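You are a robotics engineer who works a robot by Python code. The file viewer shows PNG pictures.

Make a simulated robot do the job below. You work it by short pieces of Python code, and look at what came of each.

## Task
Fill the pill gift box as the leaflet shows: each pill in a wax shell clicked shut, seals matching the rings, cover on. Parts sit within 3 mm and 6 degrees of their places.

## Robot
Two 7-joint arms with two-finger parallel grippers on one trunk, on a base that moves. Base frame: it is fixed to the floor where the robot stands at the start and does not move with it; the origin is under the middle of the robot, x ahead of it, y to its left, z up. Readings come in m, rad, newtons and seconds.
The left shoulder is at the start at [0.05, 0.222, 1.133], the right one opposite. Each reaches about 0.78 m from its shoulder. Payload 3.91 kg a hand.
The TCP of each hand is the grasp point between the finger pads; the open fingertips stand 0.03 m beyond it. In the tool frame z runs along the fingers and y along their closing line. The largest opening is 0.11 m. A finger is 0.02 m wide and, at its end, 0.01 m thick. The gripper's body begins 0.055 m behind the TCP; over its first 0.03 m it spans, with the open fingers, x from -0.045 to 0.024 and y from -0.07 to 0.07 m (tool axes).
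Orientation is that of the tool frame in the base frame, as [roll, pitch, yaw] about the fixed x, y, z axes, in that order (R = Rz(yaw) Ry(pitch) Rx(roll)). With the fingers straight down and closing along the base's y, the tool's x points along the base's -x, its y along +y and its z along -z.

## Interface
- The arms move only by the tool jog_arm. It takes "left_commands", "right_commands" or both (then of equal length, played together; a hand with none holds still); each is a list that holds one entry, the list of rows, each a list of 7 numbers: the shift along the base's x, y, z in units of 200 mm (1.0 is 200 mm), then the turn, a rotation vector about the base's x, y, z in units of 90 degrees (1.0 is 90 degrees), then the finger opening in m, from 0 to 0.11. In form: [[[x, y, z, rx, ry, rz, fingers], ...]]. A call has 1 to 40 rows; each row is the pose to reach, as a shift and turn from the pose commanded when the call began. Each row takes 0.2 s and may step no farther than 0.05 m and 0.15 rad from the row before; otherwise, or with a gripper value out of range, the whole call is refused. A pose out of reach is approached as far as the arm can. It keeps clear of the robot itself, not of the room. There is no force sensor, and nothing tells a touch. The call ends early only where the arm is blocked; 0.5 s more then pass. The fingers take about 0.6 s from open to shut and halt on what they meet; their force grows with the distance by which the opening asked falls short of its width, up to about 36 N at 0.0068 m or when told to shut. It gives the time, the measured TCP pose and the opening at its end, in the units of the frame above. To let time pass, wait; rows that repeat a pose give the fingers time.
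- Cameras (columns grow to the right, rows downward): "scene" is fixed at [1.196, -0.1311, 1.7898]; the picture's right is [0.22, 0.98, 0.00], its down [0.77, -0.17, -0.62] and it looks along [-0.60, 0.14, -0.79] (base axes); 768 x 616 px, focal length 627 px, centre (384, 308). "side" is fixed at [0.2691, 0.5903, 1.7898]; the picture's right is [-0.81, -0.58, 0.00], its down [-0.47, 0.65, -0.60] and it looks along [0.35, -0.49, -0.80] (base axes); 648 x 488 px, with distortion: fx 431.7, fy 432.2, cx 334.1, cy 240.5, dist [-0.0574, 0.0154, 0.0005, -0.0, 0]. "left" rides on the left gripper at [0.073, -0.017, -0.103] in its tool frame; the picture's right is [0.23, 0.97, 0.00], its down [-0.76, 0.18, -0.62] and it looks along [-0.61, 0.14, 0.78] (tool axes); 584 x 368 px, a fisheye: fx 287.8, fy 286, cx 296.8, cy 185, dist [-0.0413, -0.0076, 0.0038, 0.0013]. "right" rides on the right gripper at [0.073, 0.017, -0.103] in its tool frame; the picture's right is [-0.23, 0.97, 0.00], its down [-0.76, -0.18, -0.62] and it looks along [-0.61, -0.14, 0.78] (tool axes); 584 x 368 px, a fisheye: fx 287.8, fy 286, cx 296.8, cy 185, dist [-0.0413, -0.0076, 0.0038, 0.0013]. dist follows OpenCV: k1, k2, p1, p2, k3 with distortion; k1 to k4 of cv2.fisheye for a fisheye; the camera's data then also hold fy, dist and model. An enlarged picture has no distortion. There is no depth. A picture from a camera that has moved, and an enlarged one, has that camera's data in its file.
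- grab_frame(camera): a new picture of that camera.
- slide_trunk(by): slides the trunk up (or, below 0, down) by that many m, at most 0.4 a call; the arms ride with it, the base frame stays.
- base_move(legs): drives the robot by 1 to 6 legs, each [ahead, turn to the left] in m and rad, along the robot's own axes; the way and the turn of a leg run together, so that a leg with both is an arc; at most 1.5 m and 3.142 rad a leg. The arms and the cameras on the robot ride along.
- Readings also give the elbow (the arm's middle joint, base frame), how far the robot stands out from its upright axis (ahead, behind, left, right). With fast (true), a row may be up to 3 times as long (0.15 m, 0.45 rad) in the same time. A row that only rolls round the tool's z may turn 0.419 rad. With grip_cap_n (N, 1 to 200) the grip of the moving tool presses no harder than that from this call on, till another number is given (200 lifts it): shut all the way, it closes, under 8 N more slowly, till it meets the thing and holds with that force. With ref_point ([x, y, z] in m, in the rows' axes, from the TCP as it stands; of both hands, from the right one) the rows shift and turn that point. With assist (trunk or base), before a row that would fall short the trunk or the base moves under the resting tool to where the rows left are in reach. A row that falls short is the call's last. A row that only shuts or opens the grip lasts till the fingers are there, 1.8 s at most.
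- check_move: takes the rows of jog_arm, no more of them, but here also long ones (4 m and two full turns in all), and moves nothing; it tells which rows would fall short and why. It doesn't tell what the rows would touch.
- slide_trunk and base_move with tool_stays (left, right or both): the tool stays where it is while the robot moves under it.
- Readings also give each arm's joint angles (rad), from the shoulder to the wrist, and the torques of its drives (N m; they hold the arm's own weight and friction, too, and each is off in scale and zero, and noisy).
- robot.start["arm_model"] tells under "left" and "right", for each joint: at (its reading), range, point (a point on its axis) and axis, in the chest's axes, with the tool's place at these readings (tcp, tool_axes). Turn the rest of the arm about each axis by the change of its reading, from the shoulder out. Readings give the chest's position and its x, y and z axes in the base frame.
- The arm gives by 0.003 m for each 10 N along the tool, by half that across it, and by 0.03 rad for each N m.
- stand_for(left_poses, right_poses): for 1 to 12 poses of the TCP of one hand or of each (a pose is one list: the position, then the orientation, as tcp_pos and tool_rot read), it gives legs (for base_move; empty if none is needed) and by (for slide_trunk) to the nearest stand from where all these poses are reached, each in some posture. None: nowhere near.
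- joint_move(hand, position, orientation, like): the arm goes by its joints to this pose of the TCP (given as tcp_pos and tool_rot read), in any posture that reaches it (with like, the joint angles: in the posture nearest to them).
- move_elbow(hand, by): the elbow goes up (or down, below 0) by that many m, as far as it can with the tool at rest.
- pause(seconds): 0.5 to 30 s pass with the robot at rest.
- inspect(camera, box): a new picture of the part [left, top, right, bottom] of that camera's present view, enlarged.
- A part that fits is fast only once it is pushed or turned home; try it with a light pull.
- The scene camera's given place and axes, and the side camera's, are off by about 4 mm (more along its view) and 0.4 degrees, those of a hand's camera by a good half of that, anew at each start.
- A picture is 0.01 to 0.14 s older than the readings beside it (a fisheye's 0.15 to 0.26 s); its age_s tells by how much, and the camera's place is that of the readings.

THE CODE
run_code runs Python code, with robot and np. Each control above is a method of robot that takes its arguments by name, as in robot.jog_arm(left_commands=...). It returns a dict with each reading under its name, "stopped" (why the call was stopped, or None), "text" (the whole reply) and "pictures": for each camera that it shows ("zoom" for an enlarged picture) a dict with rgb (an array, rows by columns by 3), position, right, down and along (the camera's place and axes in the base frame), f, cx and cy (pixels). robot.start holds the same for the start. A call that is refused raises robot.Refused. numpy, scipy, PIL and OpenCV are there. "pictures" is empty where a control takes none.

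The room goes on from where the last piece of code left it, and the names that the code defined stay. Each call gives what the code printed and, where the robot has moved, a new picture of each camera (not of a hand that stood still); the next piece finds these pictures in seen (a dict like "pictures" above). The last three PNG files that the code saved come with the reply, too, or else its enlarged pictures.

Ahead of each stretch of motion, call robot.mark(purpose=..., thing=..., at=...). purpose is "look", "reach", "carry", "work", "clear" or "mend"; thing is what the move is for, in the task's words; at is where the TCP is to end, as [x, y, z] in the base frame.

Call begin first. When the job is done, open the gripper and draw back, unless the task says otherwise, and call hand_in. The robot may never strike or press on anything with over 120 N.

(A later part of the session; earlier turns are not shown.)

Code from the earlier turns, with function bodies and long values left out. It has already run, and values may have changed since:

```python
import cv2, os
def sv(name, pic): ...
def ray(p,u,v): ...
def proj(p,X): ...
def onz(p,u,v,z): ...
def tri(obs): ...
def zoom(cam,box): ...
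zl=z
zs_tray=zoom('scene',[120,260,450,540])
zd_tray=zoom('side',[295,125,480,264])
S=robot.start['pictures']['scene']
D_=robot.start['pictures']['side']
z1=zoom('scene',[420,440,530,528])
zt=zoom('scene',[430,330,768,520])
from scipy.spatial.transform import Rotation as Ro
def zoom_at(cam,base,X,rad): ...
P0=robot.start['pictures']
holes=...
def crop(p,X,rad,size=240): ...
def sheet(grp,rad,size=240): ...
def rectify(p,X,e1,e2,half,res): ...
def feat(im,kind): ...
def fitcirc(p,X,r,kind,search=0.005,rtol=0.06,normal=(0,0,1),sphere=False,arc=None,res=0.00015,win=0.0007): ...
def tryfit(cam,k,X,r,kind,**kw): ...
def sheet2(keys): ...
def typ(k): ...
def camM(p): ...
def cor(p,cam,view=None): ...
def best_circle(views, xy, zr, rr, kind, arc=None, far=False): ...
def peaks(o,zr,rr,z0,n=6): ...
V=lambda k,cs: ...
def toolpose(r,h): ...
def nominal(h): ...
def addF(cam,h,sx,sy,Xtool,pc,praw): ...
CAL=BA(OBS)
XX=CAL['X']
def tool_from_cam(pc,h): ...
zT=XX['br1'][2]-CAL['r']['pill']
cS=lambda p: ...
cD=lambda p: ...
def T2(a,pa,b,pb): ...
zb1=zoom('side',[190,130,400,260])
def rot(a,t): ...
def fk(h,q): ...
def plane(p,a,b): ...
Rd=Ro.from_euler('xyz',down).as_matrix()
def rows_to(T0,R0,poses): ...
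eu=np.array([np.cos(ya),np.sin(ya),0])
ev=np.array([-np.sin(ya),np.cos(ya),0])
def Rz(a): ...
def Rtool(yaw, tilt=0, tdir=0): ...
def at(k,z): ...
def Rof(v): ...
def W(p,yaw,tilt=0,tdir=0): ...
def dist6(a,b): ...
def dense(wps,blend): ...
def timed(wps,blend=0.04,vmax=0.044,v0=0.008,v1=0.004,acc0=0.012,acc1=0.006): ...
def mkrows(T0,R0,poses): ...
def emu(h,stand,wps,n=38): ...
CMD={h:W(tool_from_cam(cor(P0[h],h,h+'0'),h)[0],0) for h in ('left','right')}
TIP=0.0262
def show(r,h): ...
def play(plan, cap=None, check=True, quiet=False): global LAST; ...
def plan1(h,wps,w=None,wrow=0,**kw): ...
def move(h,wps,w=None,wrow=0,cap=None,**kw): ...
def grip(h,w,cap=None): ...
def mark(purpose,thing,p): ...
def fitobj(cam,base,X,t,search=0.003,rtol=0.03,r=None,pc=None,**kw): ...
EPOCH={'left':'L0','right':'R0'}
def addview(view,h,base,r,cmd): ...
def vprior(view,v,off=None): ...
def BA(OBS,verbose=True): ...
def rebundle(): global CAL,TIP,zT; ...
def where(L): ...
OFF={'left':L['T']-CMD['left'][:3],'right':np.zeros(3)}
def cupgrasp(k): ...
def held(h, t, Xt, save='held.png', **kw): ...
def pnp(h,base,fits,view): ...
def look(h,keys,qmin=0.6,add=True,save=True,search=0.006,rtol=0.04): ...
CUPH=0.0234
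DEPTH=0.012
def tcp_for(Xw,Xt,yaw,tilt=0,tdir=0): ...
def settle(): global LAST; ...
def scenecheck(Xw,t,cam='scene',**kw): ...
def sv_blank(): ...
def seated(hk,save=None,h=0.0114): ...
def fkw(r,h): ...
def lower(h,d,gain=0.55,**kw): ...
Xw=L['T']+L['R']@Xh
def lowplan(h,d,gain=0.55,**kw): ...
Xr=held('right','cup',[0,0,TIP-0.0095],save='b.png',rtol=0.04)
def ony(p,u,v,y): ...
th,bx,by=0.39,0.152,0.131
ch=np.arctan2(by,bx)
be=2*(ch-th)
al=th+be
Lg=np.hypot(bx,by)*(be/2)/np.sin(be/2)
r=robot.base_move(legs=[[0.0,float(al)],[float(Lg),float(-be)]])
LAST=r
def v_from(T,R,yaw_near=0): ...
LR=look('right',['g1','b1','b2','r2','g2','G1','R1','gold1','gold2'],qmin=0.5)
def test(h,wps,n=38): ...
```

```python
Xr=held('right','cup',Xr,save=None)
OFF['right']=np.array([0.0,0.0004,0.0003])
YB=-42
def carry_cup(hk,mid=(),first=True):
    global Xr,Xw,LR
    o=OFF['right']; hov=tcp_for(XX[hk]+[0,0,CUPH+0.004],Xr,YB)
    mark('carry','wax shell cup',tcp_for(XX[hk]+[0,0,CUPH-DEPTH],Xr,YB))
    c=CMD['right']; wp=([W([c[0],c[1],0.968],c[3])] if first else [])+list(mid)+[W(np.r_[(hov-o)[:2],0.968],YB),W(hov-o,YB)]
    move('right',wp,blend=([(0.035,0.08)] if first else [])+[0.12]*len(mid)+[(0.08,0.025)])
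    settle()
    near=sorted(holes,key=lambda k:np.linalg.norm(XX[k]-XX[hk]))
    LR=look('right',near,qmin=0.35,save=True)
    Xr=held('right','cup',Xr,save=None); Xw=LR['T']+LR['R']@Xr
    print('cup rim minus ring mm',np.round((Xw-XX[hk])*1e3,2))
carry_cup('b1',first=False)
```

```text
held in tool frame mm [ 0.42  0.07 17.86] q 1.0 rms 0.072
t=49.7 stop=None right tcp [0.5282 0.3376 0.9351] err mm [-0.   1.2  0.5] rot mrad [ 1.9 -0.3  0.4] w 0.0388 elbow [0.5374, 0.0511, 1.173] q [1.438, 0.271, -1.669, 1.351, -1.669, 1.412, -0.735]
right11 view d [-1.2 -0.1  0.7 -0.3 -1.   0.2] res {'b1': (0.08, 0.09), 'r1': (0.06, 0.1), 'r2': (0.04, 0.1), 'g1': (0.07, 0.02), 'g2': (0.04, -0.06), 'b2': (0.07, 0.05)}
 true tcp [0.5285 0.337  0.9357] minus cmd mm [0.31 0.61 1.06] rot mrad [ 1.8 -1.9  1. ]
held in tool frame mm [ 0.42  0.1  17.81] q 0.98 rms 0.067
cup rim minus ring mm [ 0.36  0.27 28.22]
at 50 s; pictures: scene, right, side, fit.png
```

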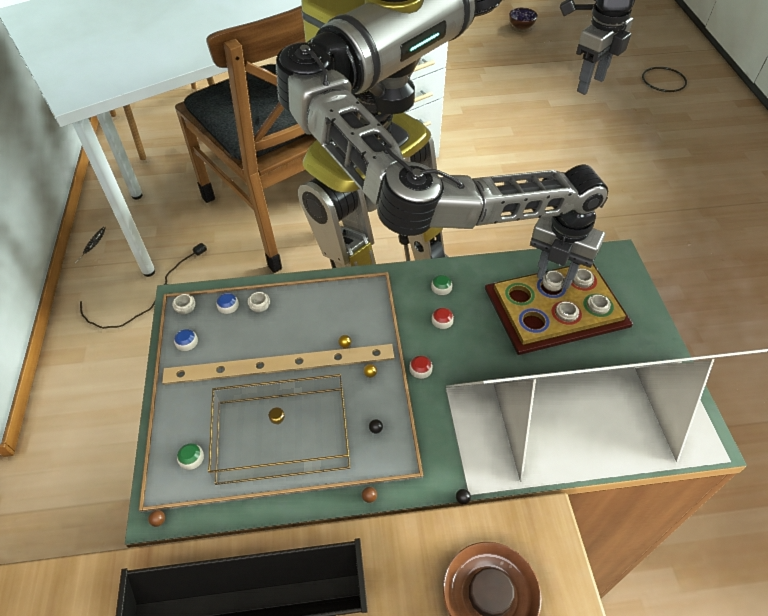

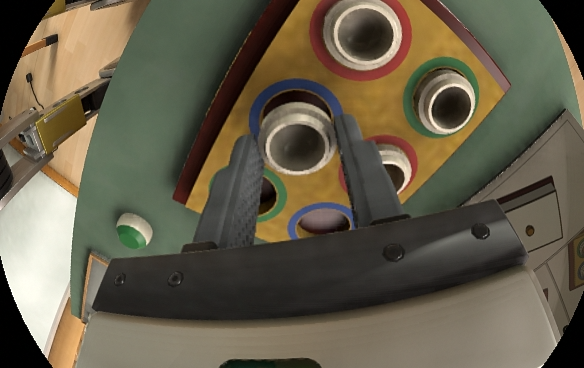

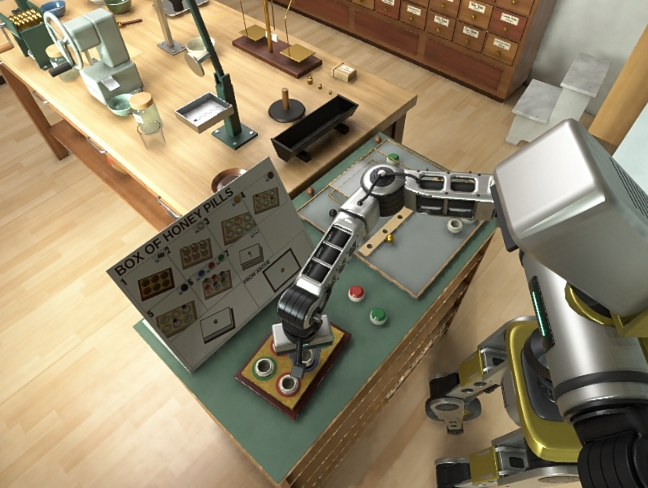

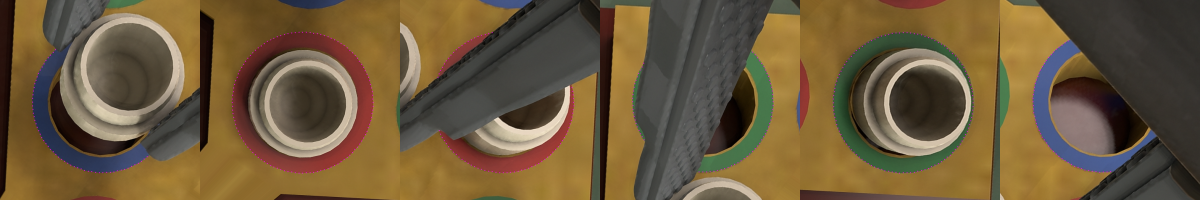

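```python
def place_cup(hk):
    lower('right',XX[hk]+[0,0,0.0122]-Xw)
    c=CMD['right'].copy(); mark('clear','wax shell cup',c[:3]+[0,0,0.04]); grip('right',0.053)
def reach(thing,g,yaw,mid=(),zt=0.965,w=None,tilt=0,tdir=0,wrow=3):
    o=OFF['right']; c=CMD['right'].copy(); mark('reach',thing,g)
    up=c.copy(); up[2]=zt
    move('right',[up]+list(mid)+[W([g[0]-o[0],g[1]-o[1],zt-0.005],yaw,tilt,tdir),W(g-o,yaw,tilt,tdir)],blend=[(0.025,0.08)]+[0.12]*len(mid)+[(0.08,0.025)],w=w,wrow=wrow)
place_cup('b1')
reach('wax shell cup',cupgrasp('E'),-68,mid=[W([0.52,-0.08,0.965],-60)])
XX['D@']=seated('b1','a.png')
```

```text
t=51.3 stop=None right tcp [0.5277 0.3377 0.9205] err mm [-0.3  1.5  1.9] rot mrad [ 1.9 -1.7  0.4] w 0.0388 elbow [0.5364, 0.0515, 1.1618] q [1.412, 0.264, -1.682, 1.332, -1.688, 1.384, -0.742]
t=52.1 stop=None right tcp [0.5289 0.3378 0.9179] err mm [ 0.9  1.6 -0.7] rot mrad [ 1.9 -1.7  0.4] w 0.0528 elbow [0.5364, 0.0515, 1.1618] q [1.41, 0.264, -1.682, 1.332, -1.689, 1.382, -0.742]
t=56.2 stop=None right tcp [ 0.4337 -0.2038  0.9105] err mm [-1.8 -0.5  0.4] rot mrad [-3.7 -4.3  4.2] w 0.0528 elbow [0.2246, -0.3507, 1.2352] q [1.405, 2.339, -2.019, 2.395, -1.934, 1.107, -1.262]
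scene 0.98 [ 0.13 -0.38  0.  ] side 1.0 [ 0.59 -0.6   0.  ] | rim minus ring mm [ 0.45 -0.53 11.78]
at 56 s; pictures: scene, right, side, a.png
```

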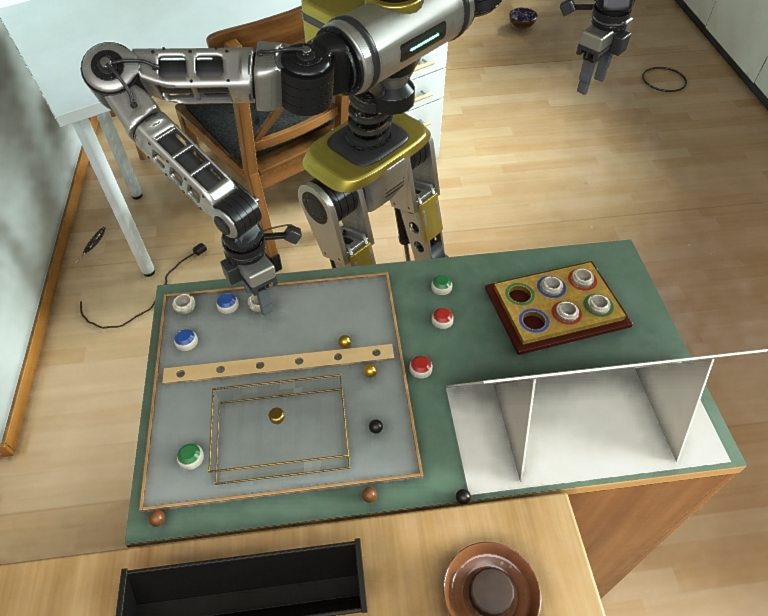

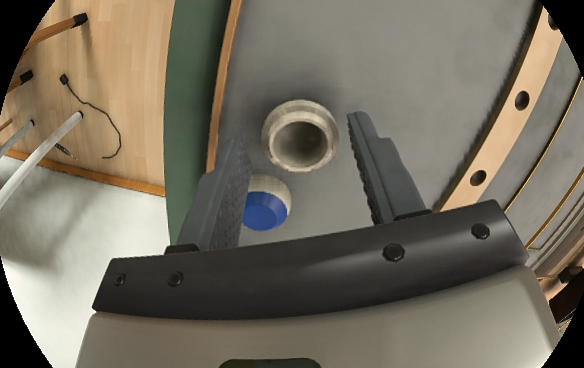

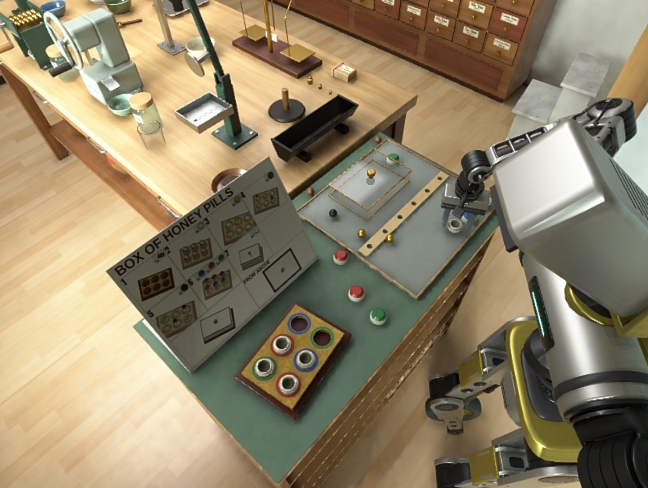

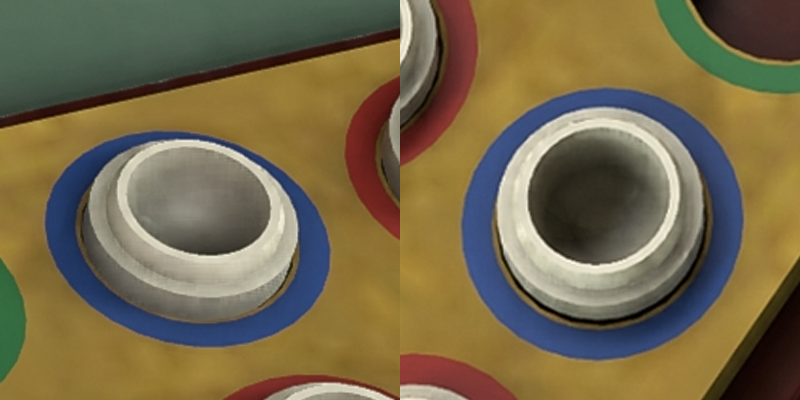

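```python
def take_cup():
    global Xr
    grip('right',0.0,cap=12)
    Xr=held('right','cup',[0,0,TIP-0.0095],save=None,rtol=0.04)
    assert abs(Xr[0])<0.005 and 0.012<Xr[2]<0.021 and 0.037<LAST['right_width']<0.042
take_cup()
carry_cup('b2',mid=[W([0.53,-0.08,0.968],-60)])
```

```text
t=57.6 stop=None right tcp [ 0.4338 -0.2036  0.9109] err mm [-1.7 -0.3  0.8] rot mrad [-3.7 -4.3  4.2] w 0.0388 elbow [0.2262, -0.3496, 1.2359] q [1.405, 2.339, -2.018, 2.395, -1.934, 1.107, -1.262]
held in tool frame mm [-0.37  0.2  16.36] q 0.74 rms 0.086
t=61.6 stop=None right tcp [0.5945 0.2766 0.9336] err mm [-0.1  0.4  0.5] rot mrad [-2.2 -3.4 -0.6] w 0.0387 elbow [0.5573, -0.0042, 1.1727] q [1.431, 0.464, -1.655, 1.374, -1.669, 1.405, -0.908]
r1 no fit -32.116214244800574 is not a number from 0 to 368
right12 view d [-1.2  0.4  0.4 -1.  -0.7  0.1] res {'b2': (0.02, 0.13), 'r2': (0.02, 0.1), 'g1': (0.1, -0.04), 'b1': (0.04, 0.11), 'g2': (0.08, 0.03)}
 true tcp [0.594  0.2769 0.9321] minus cmd mm [-0.57  0.69 -0.95] rot mrad [-1.1 -3.8 -1. ]
held in tool frame mm [-0.45  0.22 16.49] q 0.97 rms 0.078
cup rim minus ring mm [-0.43  0.23 26.02]
at 62 s; pictures: scene, right, side, fit.png
```

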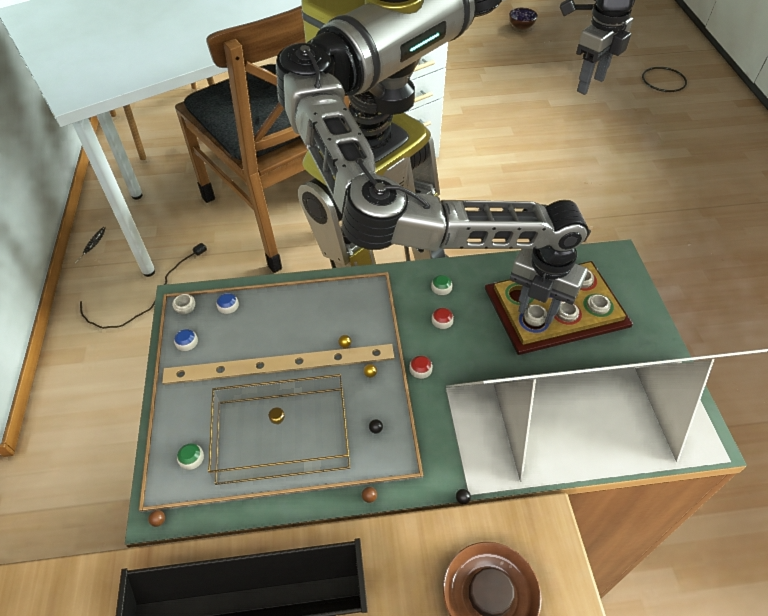

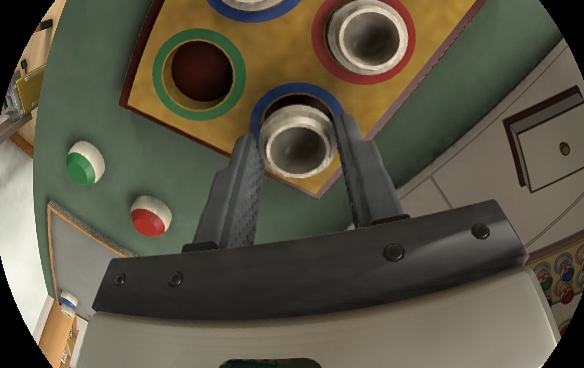

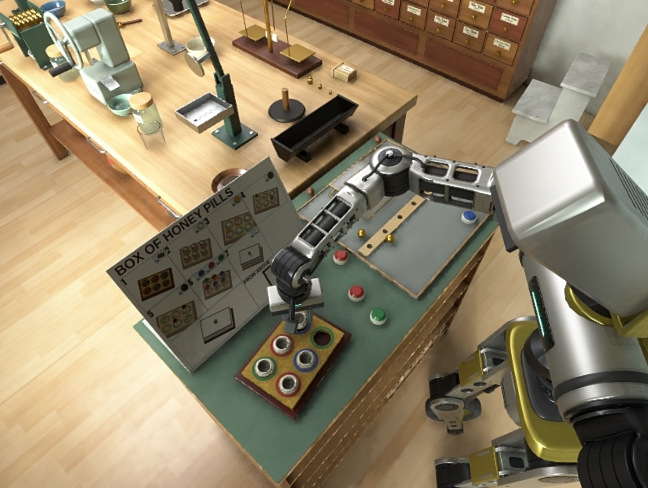

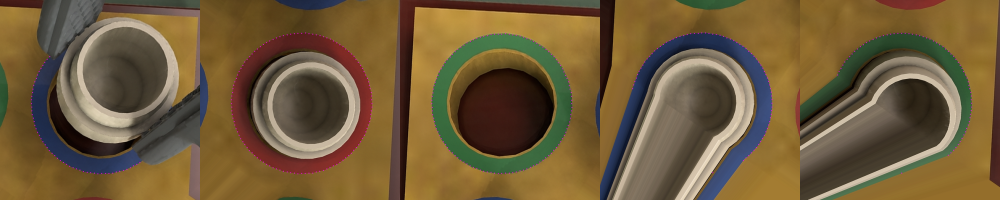

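```python
place_cup('b2')
reach('wax shell cup',cupgrasp('F'),-80,mid=[W([0.52,-0.16,0.965],-68)])
XX['E@']=seated('b2','a.png')
```

```text
t=63.3 stop=None right tcp [0.5962 0.2773 0.9189] err mm [ 1.4  1.2 -0.3] rot mrad [-3.1 -2.6  1.4] w 0.0387 elbow [0.5516, -0.0027, 1.1658] q [1.408, 0.461, -1.663, 1.356, -1.682, 1.381, -0.915]
t=63.8 stop=None right tcp [0.596 0.277 0.919] err mm [ 1.2  0.9 -0.2] rot mrad [-3.1 -2.6  1.4] w 0.0527 elbow [0.5516, -0.0027, 1.1658] q [1.408, 0.461, -1.663, 1.358, -1.682, 1.381, -0.915]
t=68.5 stop=None right tcp [ 0.4103 -0.3386  0.9097] err mm [ 1.1  0.6 -0.5] rot mrad [ 1.3 -1.4  1.7] w 0.0527 elbow [0.2146, -0.3344, 1.3106] q [1.049, 2.442, -1.981, 2.049, -1.503, 0.731, -1.681]
scene 0.92 [-0.28 -1.07  0.  ] side 0.94 [ 0.1  -1.26  0.  ] | rim minus ring mm [-0.04 -1.18 11.72]
at 68 s; pictures: scene, right, side, a.png
```

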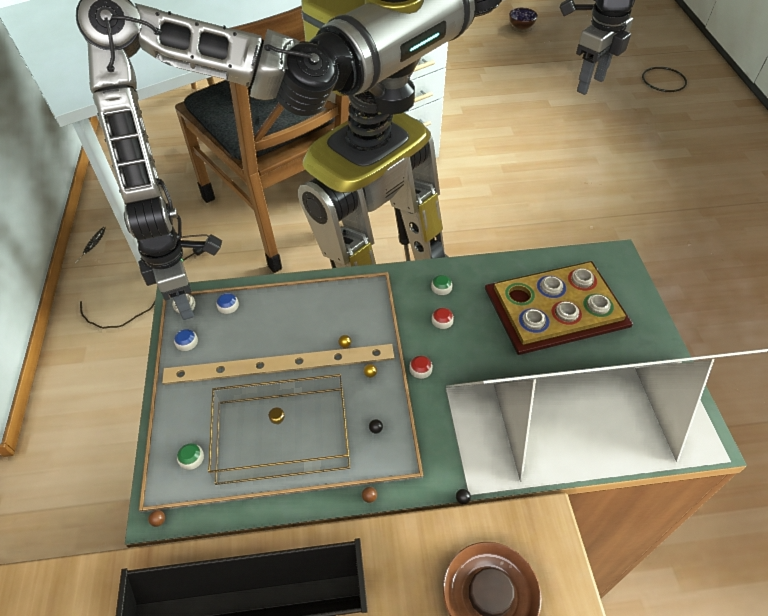

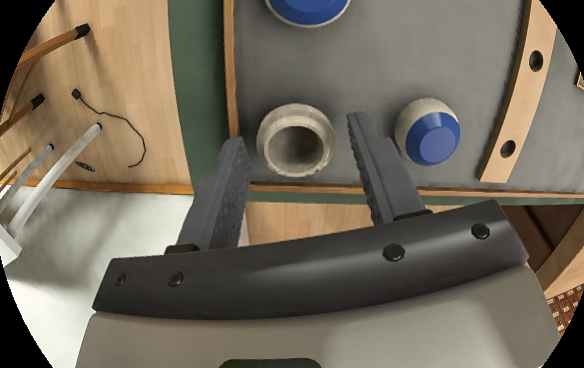

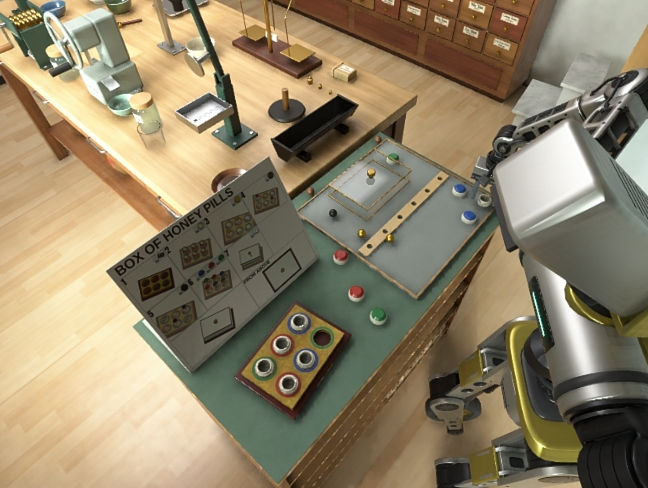

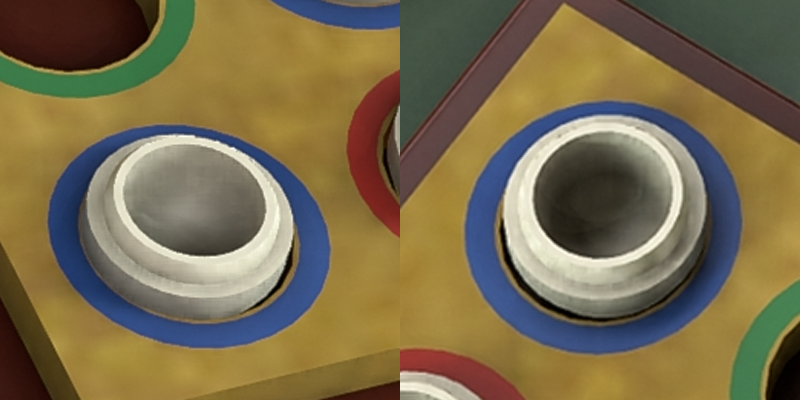

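```python
take_cup()
carry_cup('g1',mid=[W([0.52,-0.16,0.968],-68)])
```

```text
t=69.8 stop=None right tcp [ 0.4102 -0.3386  0.91  ] err mm [ 1.   0.6 -0.2] rot mrad [ 1.3 -1.4  1.7] w 0.0379 elbow [0.2146, -0.3344, 1.3106] q [1.049, 2.442, -1.981, 2.049, -1.503, 0.731, -1.679]
held in tool frame mm [-0.27 -0.03 16.44] q 0.75 rms 0.058
t=74.3 stop=None right tcp [0.5305 0.2733 0.9336] err mm [-0.5  0.2  0.5] rot mrad [ 2.7 -2.4 -2.6] w 0.0379 elbow [0.5316, -0.0144, 1.0954] q [1.105, 0.452, -1.232, 1.616, -1.986, 1.695, -0.761]
right13 view d [-1.7  0.2  1.2 -2.1 -0.3 -0. ] res {'g1': (0.08, 0.03), 'b2': (0.04, 0.11), 'b1': (0.02, 0.09), 'r2': (0.05, 0.05), 'r1': (0.09, 0.1), 'g2': (0.04, -0.12)}
 true tcp [0.531  0.2739 0.934 ] minus cmd mm [-0.07  0.77  0.9 ] rot mrad [ 4.  -1.3 -4.6]
held in tool frame mm [-0.31 -0.01 16.58] q 0.94 rms 0.053
cup rim minus ring mm [-0.01  0.42 27.86]
at 75 s; pictures: scene, right, side, fit.png
```

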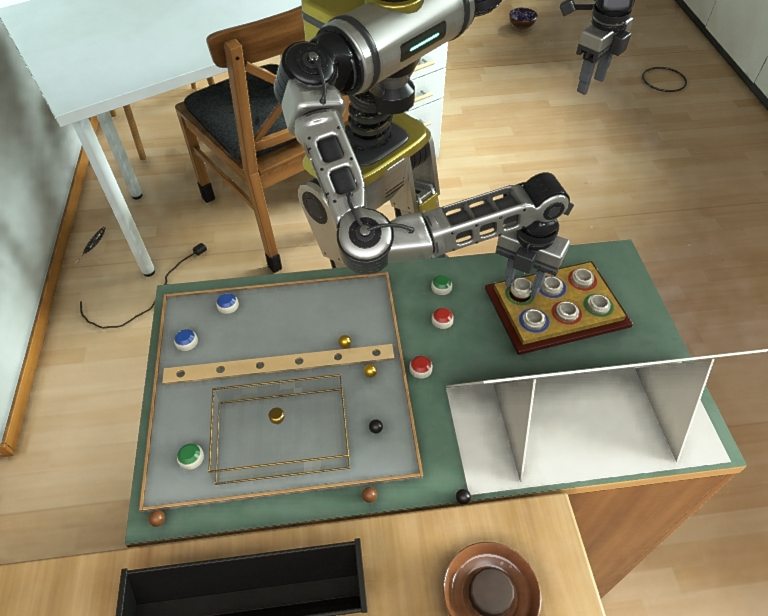

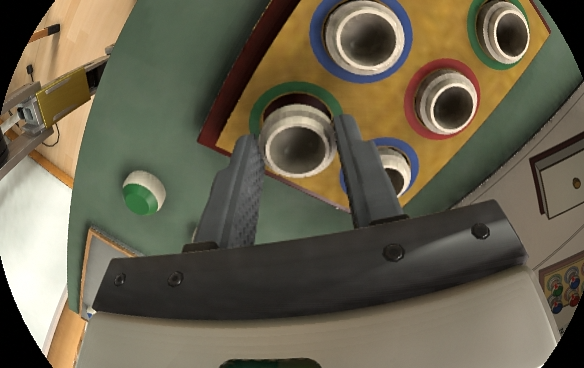

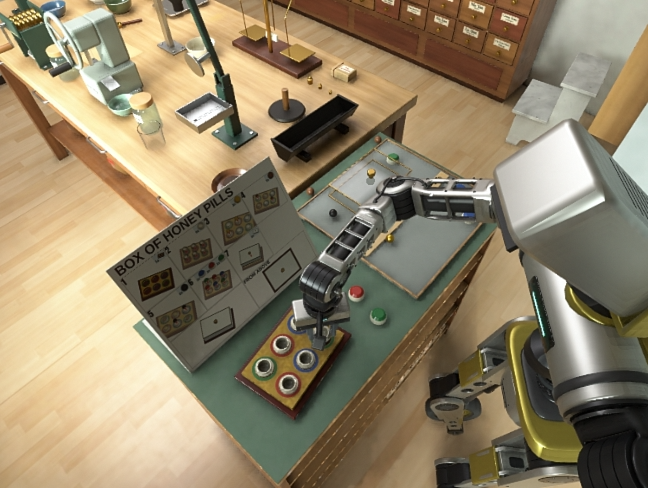

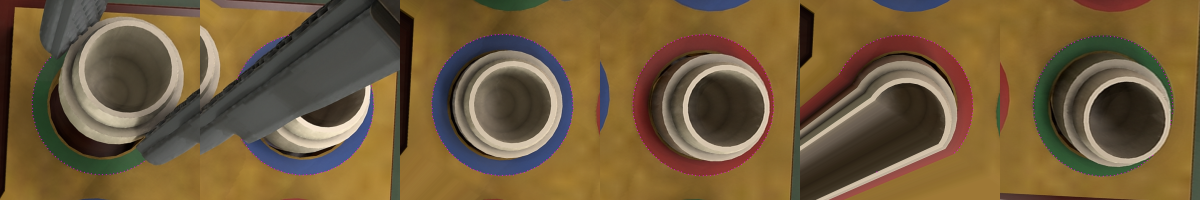

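```python
place_cup('g1')
PZ=0.0215
g=XX['gold1']+[0,0,PZ]
reach('gold pill',g,-8,w=0.038,zt=0.96,wrow=4)
XX['F@']=seated('g1','a.png')
settle()
LR=look('right',['gold1','gold2','R2','R1'],qmin=0.5)
print('pill in tool mm',LR['R'].T@(XX['gold1']-LR['T'])*1e3)
```

```text
t=75.9 stop=None right tcp [0.531  0.2746 0.9188] err mm [-0.   1.7  1.3] rot mrad [ 2.7 -2.4 -4.6] w 0.0379 elbow [0.53, -0.015, 1.0895] q [1.082, 0.452, -1.25, 1.6, -2.009, 1.663, -0.77]
t=76.4 stop=None right tcp [0.5308 0.2746 0.9187] err mm [-0.2  1.7  1.2] rot mrad [ 4.8 -3.   2.4] w 0.0533 elbow [0.53, -0.015, 1.0895] q [1.082, 0.452, -1.251, 1.6, -2.007, 1.662, -0.777]
t=79.7 stop=None right tcp [ 0.558  -0.0639  0.9014] err mm [ 0.4 -0.1 -0.9] rot mrad [ 0.7  0.9 -5. ] w 0.0375 elbow [0.4373, -0.2981, 1.2108] q [0.766, 1.599, -1.236, 2.131, -1.813, 1.166, -1.833]
scene 0.91 [-0.2   0.34  0.  ] side 0.93 [0.32 0.08 0.  ] | rim minus ring mm [ 0.16  0.19 11.82]
gold2 weak 0.22
right14 view d [-0.1 -0.2 -1.5 -0.3 -0.1 -1. ] res {'gold1': (0.09, 0.13), 'R2': (0.01, 0.09), 'R1': (0.14, 0.07)}
 true tcp [ 0.5567 -0.0639  0.9023] minus cmd mm [-0.98 -0.1  -0.03] rot mrad [ 2.2  0.9 -4.7]
pill in tool mm [-0.9214  0.594  21.172 ]
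at 80 s; pictures: scene, right, side, a.png, fit.png
```

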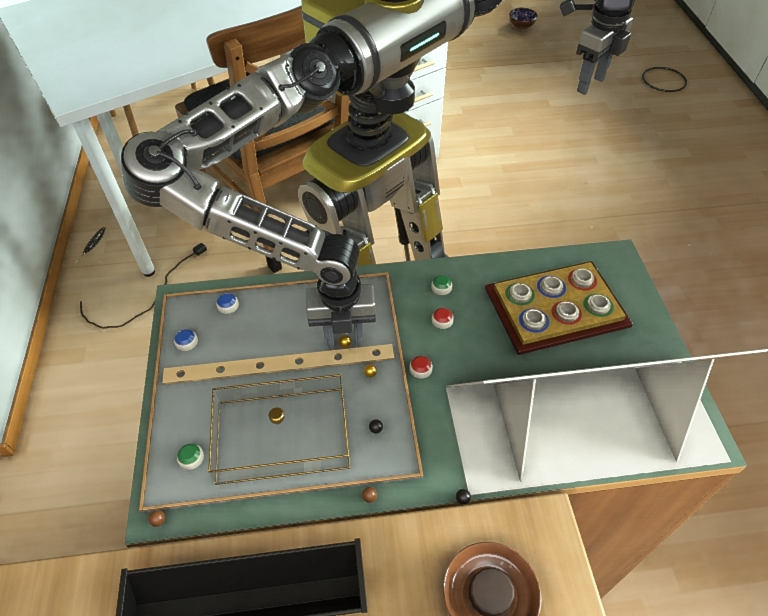

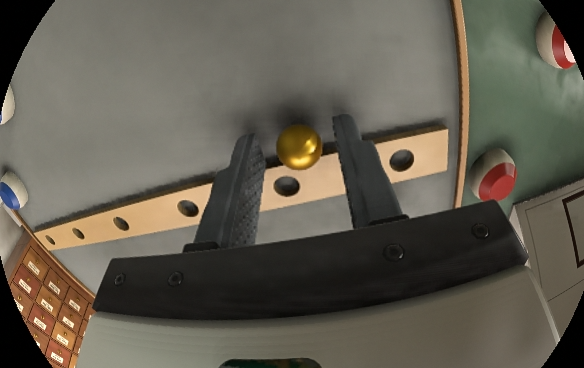

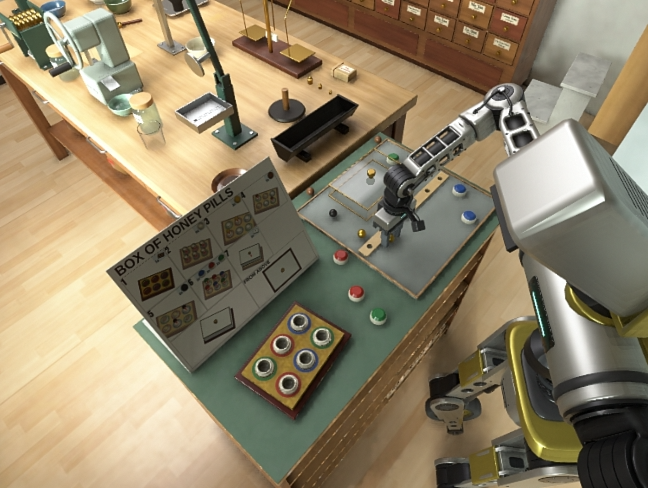

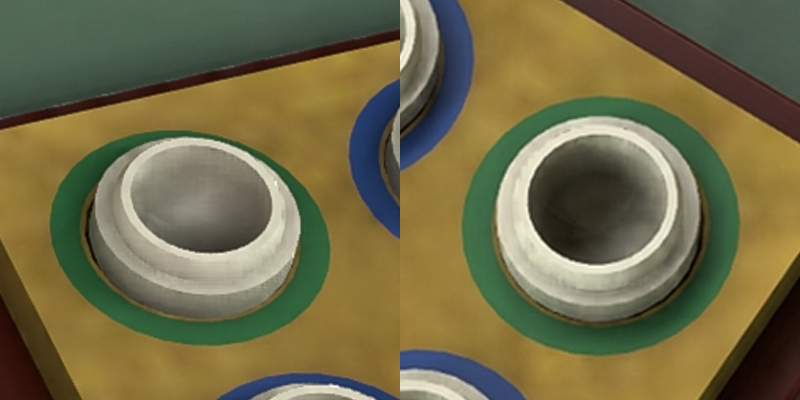

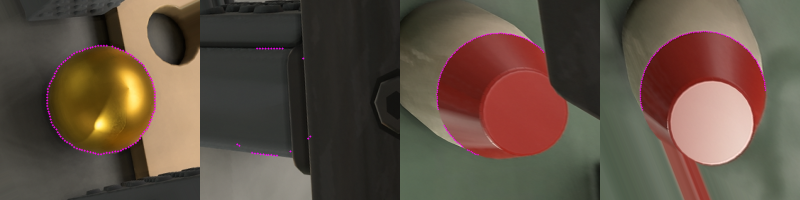

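```python
CUP={}
for hk in holes: print(hk,end=' '); CUP[hk]=seated(hk,h=0.0117)
def take_pill():
    global Xr
    grip('right',0.0,cap=9)
    Xr=held('right','pill',[0,0,PZ],save='b.png',rtol=0.04)
    assert 0.019<LAST['right_width']<0.025
    # a gripped ball is centred between the pads; its depth along the ray comes from its size
def carry_pill(hk,yaw,mid=(),up=None,zt=0.958,bl0=(0.03,0.08)):
    o=OFF['right']; c=CMD['right'].copy()
    T=tcp_for(CUP[hk],Xr,yaw); T[2]=CUP[hk][2]+TIP+0.0025
    mark('carry','honey pill',T)
    if up is None: up=c.copy(); up[2]=zt; up=[up]
    move('right',list(up)+list(mid)+[W(np.r_[(T-o)[:2],zt],yaw),W(T-o,yaw)],blend=[bl0]*len(up)+[0.12]*len(mid)+[(0.08,0.02)])
    settle()
    near=sorted(holes,key=lambda k:np.linalg.norm(XX[k]-XX[hk]))[:5]
    L=look('right',near,qmin=0.35,save=False)
    X=held('right','pill',Xr,save='b.png'); Xw=L['T']+L['R']@X
    d=Xw-CUP[hk]; print('pill minus cup rim mm',np.round(d*1e3,2)); return d
take_pill()
d=carry_pill('r1',-20)
```

```text
g1 scene 0.92 [0.01 0.21 0.  ] side 0.98 [0.19 0.29 0.  ] | rim minus ring mm [ 0.12  0.24 11.76]
b1 scene 0.98 [ 0.36 -0.53  0.  ] side 1.0 [ 0.45 -0.37  0.  ] | rim minus ring mm [ 0.4  -0.45 11.67]
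r1 scene 0.97 [-1.43  0.17  0.  ] side 1.0 [-1.27  0.1   0.  ] | rim minus ring mm [-1.32  0.11 11.83]
b2 scene 0.95 [-0.07 -1.21  0.  ] side 0.97 [ 0.05 -1.17  0.  ] | rim minus ring mm [ 0.   -1.19 11.76]
r2 scene 0.97 [-0.09  0.46  0.  ] side 0.94 [-0.05  0.54  0.  ] | rim minus ring mm [-0.07  0.5  11.68]
g2 scene 0.98 [ 0.45 -0.65 -0.  ] side 1.0 [ 0.51 -0.66  0.  ] | rim minus ring mm [ 0.49 -0.66 11.74]
t=81.5 stop=None right tcp [ 0.5581 -0.0636  0.9018] err mm [ 0.5  0.2 -0.5] rot mrad [1.  2.9 2. ] w 0.0222 elbow [0.4369, -0.3003, 1.2099] q [0.766, 1.6, -1.234, 2.133, -1.812, 1.166, -1.84]
held in tool frame mm [ 0.22  0.15 19.71] q 0.85 rms 0.088
t=85.3 stop=None right tcp [0.5237 0.3998 0.9307] err mm [ 0.1 -0.6  0.4] rot mrad [ 6.5 -1.3  2.5] w 0.0222 elbow [0.4929, 0.1133, 1.1181] q [1.234, 0.014, -1.299, 1.009, -1.998, 1.599, -1.274]
r2 weak 0.33
right15 view d [-0.4  0.4  0.5 -0.5 -0.5 -1.1] res {'r1': (0.04, 0.08), 'b1': (0.07, 0.11), 'g2': (0.07, 0.0), 'g1': (0.03, -0.02)}
 true tcp [0.5246 0.3991 0.9307] minus cmd mm [ 0.99 -1.25  0.42] rot mrad [ 6.7 -1.4  1.4]
held in tool frame mm [ 0.5   0.35 19.35] q 0.71 rms 0.089
pill minus cup rim mm [ 0.82 -1.23  9.82]
at 86 s; pictures: scene, right, side, b.png
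```

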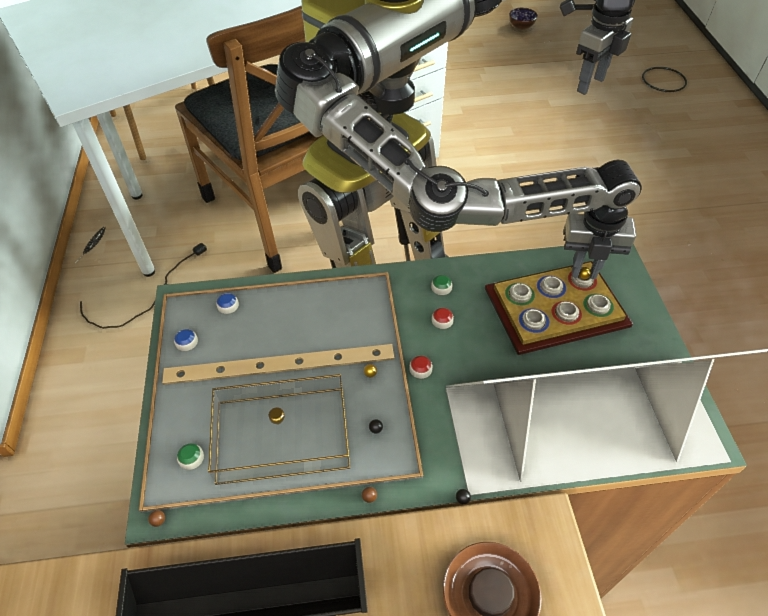

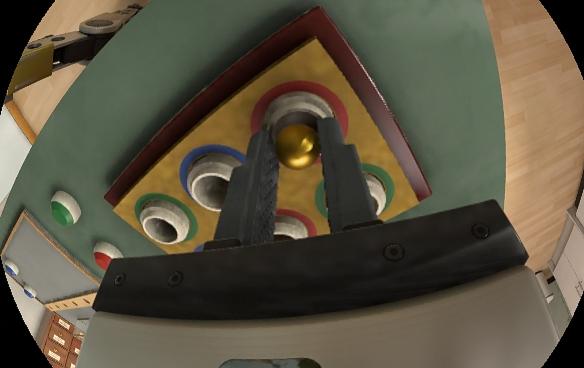

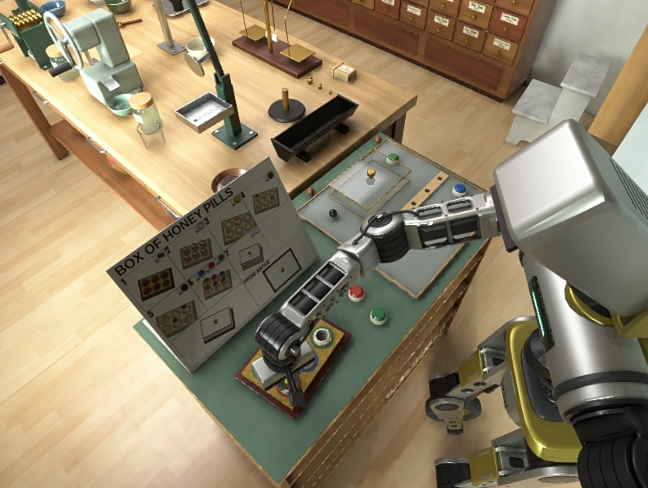

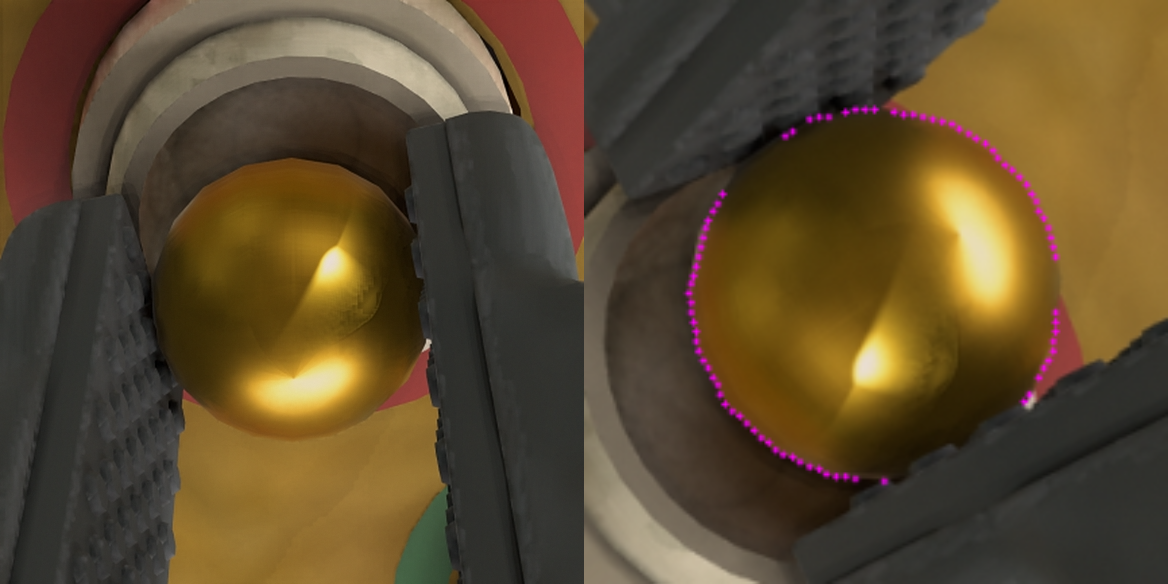

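```python
_held=held
def held(h,t,Xt,save='held.png',**kw):
    if t!='pill': return _held(h,t,Xt,save,**kw)
    r0=CAL['r']['pill']; CAL['r']['pill']=0.01155
    try: return _held(h,t,Xt,save,**kw)
    finally: CAL['r']['pill']=r0
def drop_pill():
    c=CMD['right'].copy(); mark('clear','honey pill',c[:3]+[0,0,0.03]); grip('right',0.038)
drop_pill()
reach('gold pill',XX['gold2']+[0,0,PZ],-12,zt=0.958)
def boxview(name='a.png'):
    a=zoom('scene',[485,250,635,370]); b=zoom('side',[228,300,372,420])
    sv(name,np.hstack([a['rgb'],cv2.resize(b['rgb'],(818,616))]))
boxview()
```

```text
t=86.5 stop=None right tcp [0.524  0.3993 0.9307] err mm [ 0.4 -1.1  0.4] rot mrad [ 3.4 -1.2 -1.5] w 0.0381 elbow [0.4924, 0.1119, 1.1189] q [1.236, 0.012, -1.299, 1.004, -1.997, 1.602, -1.278]
t=90.1 stop=None right tcp [ 0.6277 -0.032   0.9015] err mm [-0.2  0.6 -0.8] rot mrad [ 3.5 -0.8 -7.2] w 0.0381 elbow [0.4764, -0.2642, 1.1667] q [0.848, 1.375, -1.161, 1.845, -1.778, 1.316, -1.88]
at 90 s; pictures: scene, right, side, a.png
```

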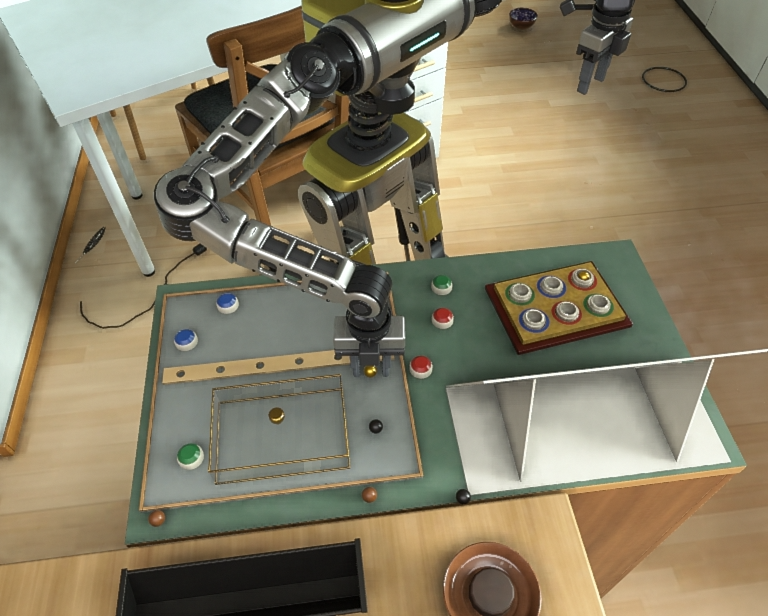

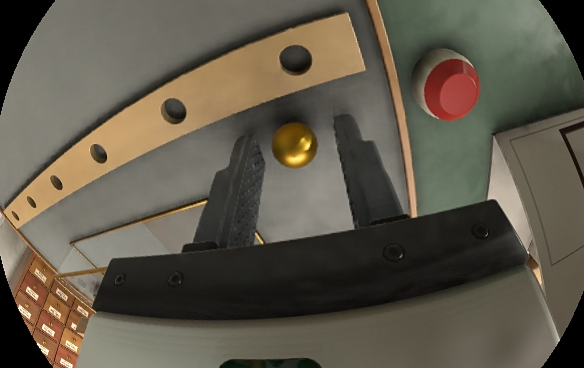

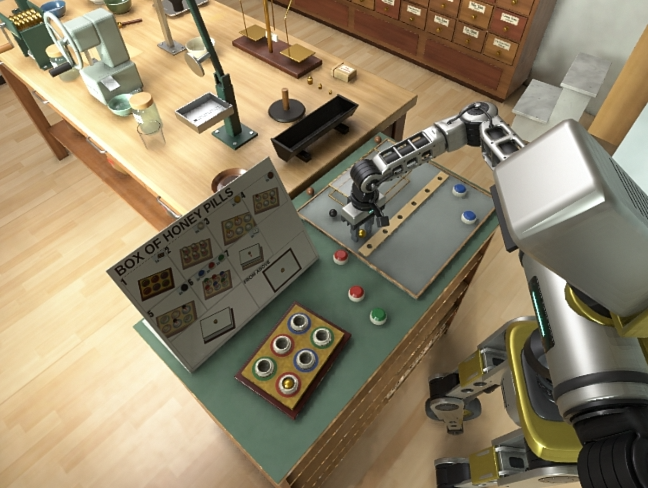

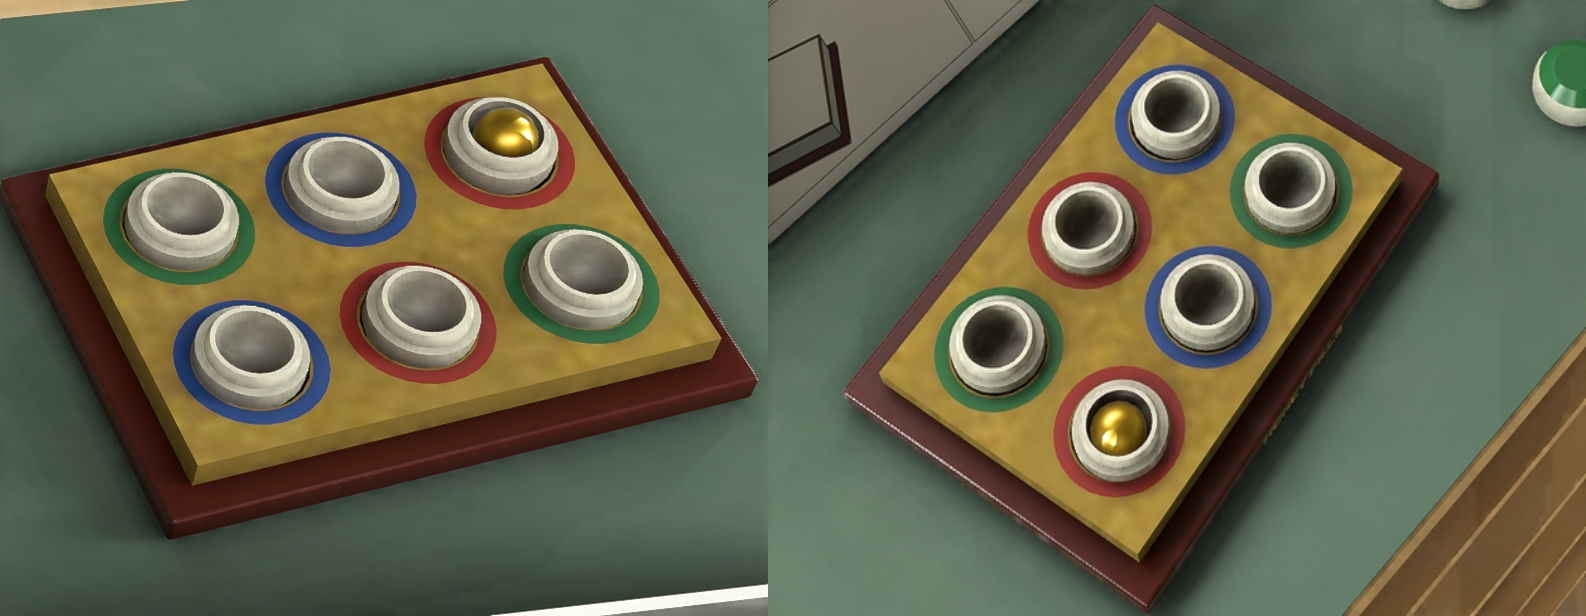

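```python
take_pill()
d=carry_pill('r2',-45)
```

```text
t=91.5 stop=None right tcp [ 0.6275 -0.0319  0.9014] err mm [-0.4  0.7 -0.9] rot mrad [ 5.7 -0.2  1.8] w 0.0224 elbow [0.4764, -0.2642, 1.1667] q [0.848, 1.375, -1.161, 1.845, -1.78, 1.316, -1.887]
held in tool frame mm [-0.52 -0.08 21.61] q 0.88 rms 0.083
t=95.2 stop=None right tcp [0.5925 0.3405 0.9308] err mm [ 1.1 -0.3  0.7] rot mrad [-1.  -3.2 -0.2] w 0.0224 elbow [0.5193, 0.0624, 1.1138] q [1.206, 0.201, -1.22, 1.073, -2.019, 1.627, -0.979]
right16 view d [-1.2 -0.5  0.7 -0.3  0.2 -0.1] res {'r2': (0.04, 0.12), 'b2': (0.08, 0.09), 'b1': (0.07, 0.07), 'g2': (0.17, 0.01), 'g1': (0.1, -0.0)}
 true tcp [0.5923 0.3408 0.9312] minus cmd mm [ 0.91 -0.01  1.16] rot mrad [-0.7 -2.5 -1.6]
held in tool frame mm [-0.1   0.13 21.09] q 0.67 rms 0.078
pill minus cup rim mm [0.82 0.02 8.82]
at 96 s; pictures: scene, right, side, b.png
```

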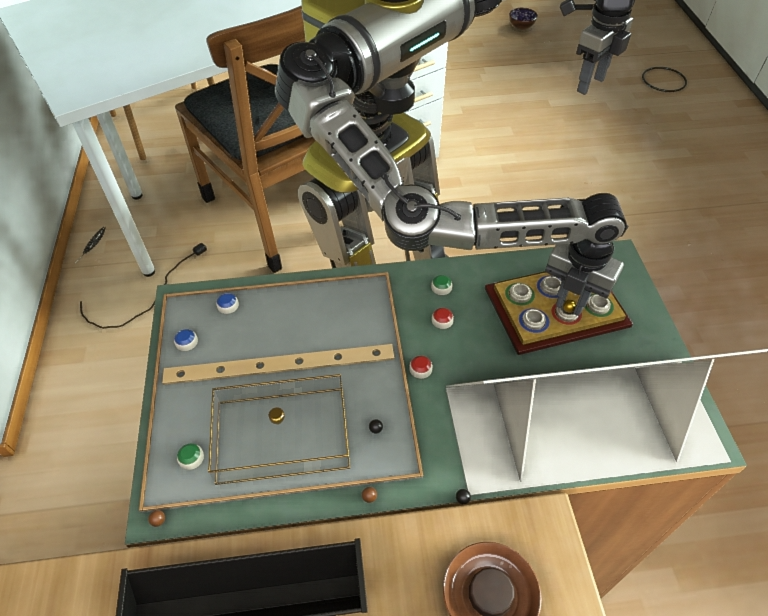

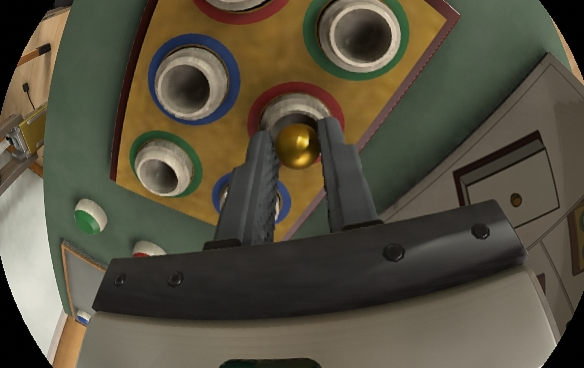

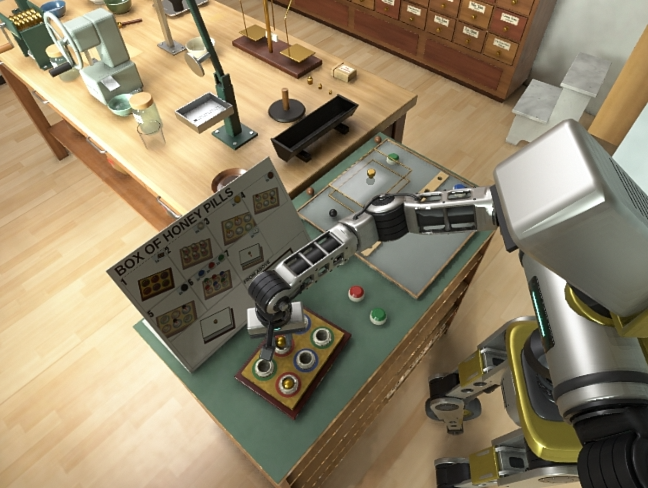

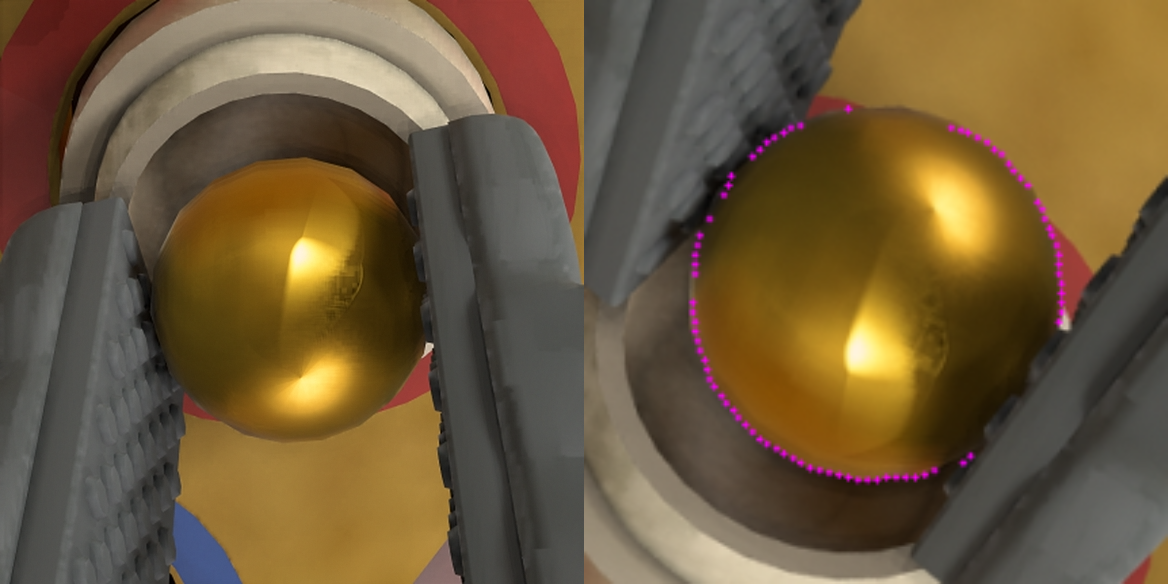

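```python
uv_=lambda X:np.array([np.dot(X,eu),np.dot(X,ev),X[2]])
print('tray corners',uv_(T2(zs_tray,(67,549),zd_tray,(321,50))[0]),uv_(T2(zs_tray,(685,473),zd_tray,(6,303))[0]))
print('leaf',uv_(T2(zt,(123,210),zl,(442,17))[0]),uv_(T2(zt,(38,221),zl,(546,229))[0]))
print('rib foot',uv_(onz(cS(zt),205,436,zT+0.003)),'base corner',uv_(onz(cS(z1),340,384,zT+0.003)))
print('trough',[ (uv_(x[0]),x[1]) for x in [T2(S,(360,540),zb1,(302,108)),T2(S,(122,570),D_,(357,104))]])
for k in ('br1','br2','blk1','blk2'): print(k,uv_(XX[k]))
def tabview(p,cam,u0,u1,v0,v1,z,res=0.0002):
    U,V_=np.meshgrid(np.arange(u0,u1,res),np.arange(v0,v1,res),indexing='ij')
    P=U.reshape(-1,1)*eu+V_.reshape(-1,1)*ev+[0,0,z]; q=(proj(cor(p,cam),P)-0.5).astype(np.float32)
    return cv2.remap(p['rgb'],q[:,0].reshape(U.shape),q[:,1].reshape(U.shape),cv2.INTER_CUBIC)
Xc=0.87*eu-0.02*ev+[0,0,zT]
pa=zoom_at('scene',P0['scene'],Xc,0.08); pb=zoom_at('side',P0['side'],Xc,0.08)
sv('a.png',np.hstack([tabview(pa,'scene',0.80,0.96,-0.07,0.03,zT),tabview(pb,'side',0.80,0.96,-0.07,0.03,zT)]))
sv('b.png',np.hstack([pa['rgb'],cv2.resize(pb['rgb'],(818,616))]))
```

```text
tray corners [ 0.8202 -0.3393  0.8732] [0.8209 0.0843 0.8744]
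leaf [0.8161 0.1527 1.1263] [0.6666 0.1551 0.8647]
rib foot [0.8483 0.235  0.867 ] base corner [0.8592 0.1518 0.867 ]
trough [(array([ 0.9396, -0.0154,  0.9664]), np.float64(4.35)), (array([ 0.9356, -0.3211,  0.9632]), np.float64(1.97))]
br1 [0.8428 0.002  0.8754]
br2 [ 0.8379 -0.3135  0.8754]
blk1 [0.7339 0.025  0.8811]
blk2 [0.864  0.1417 0.8754]
at 96 s; pictures: a.png, b.png
```

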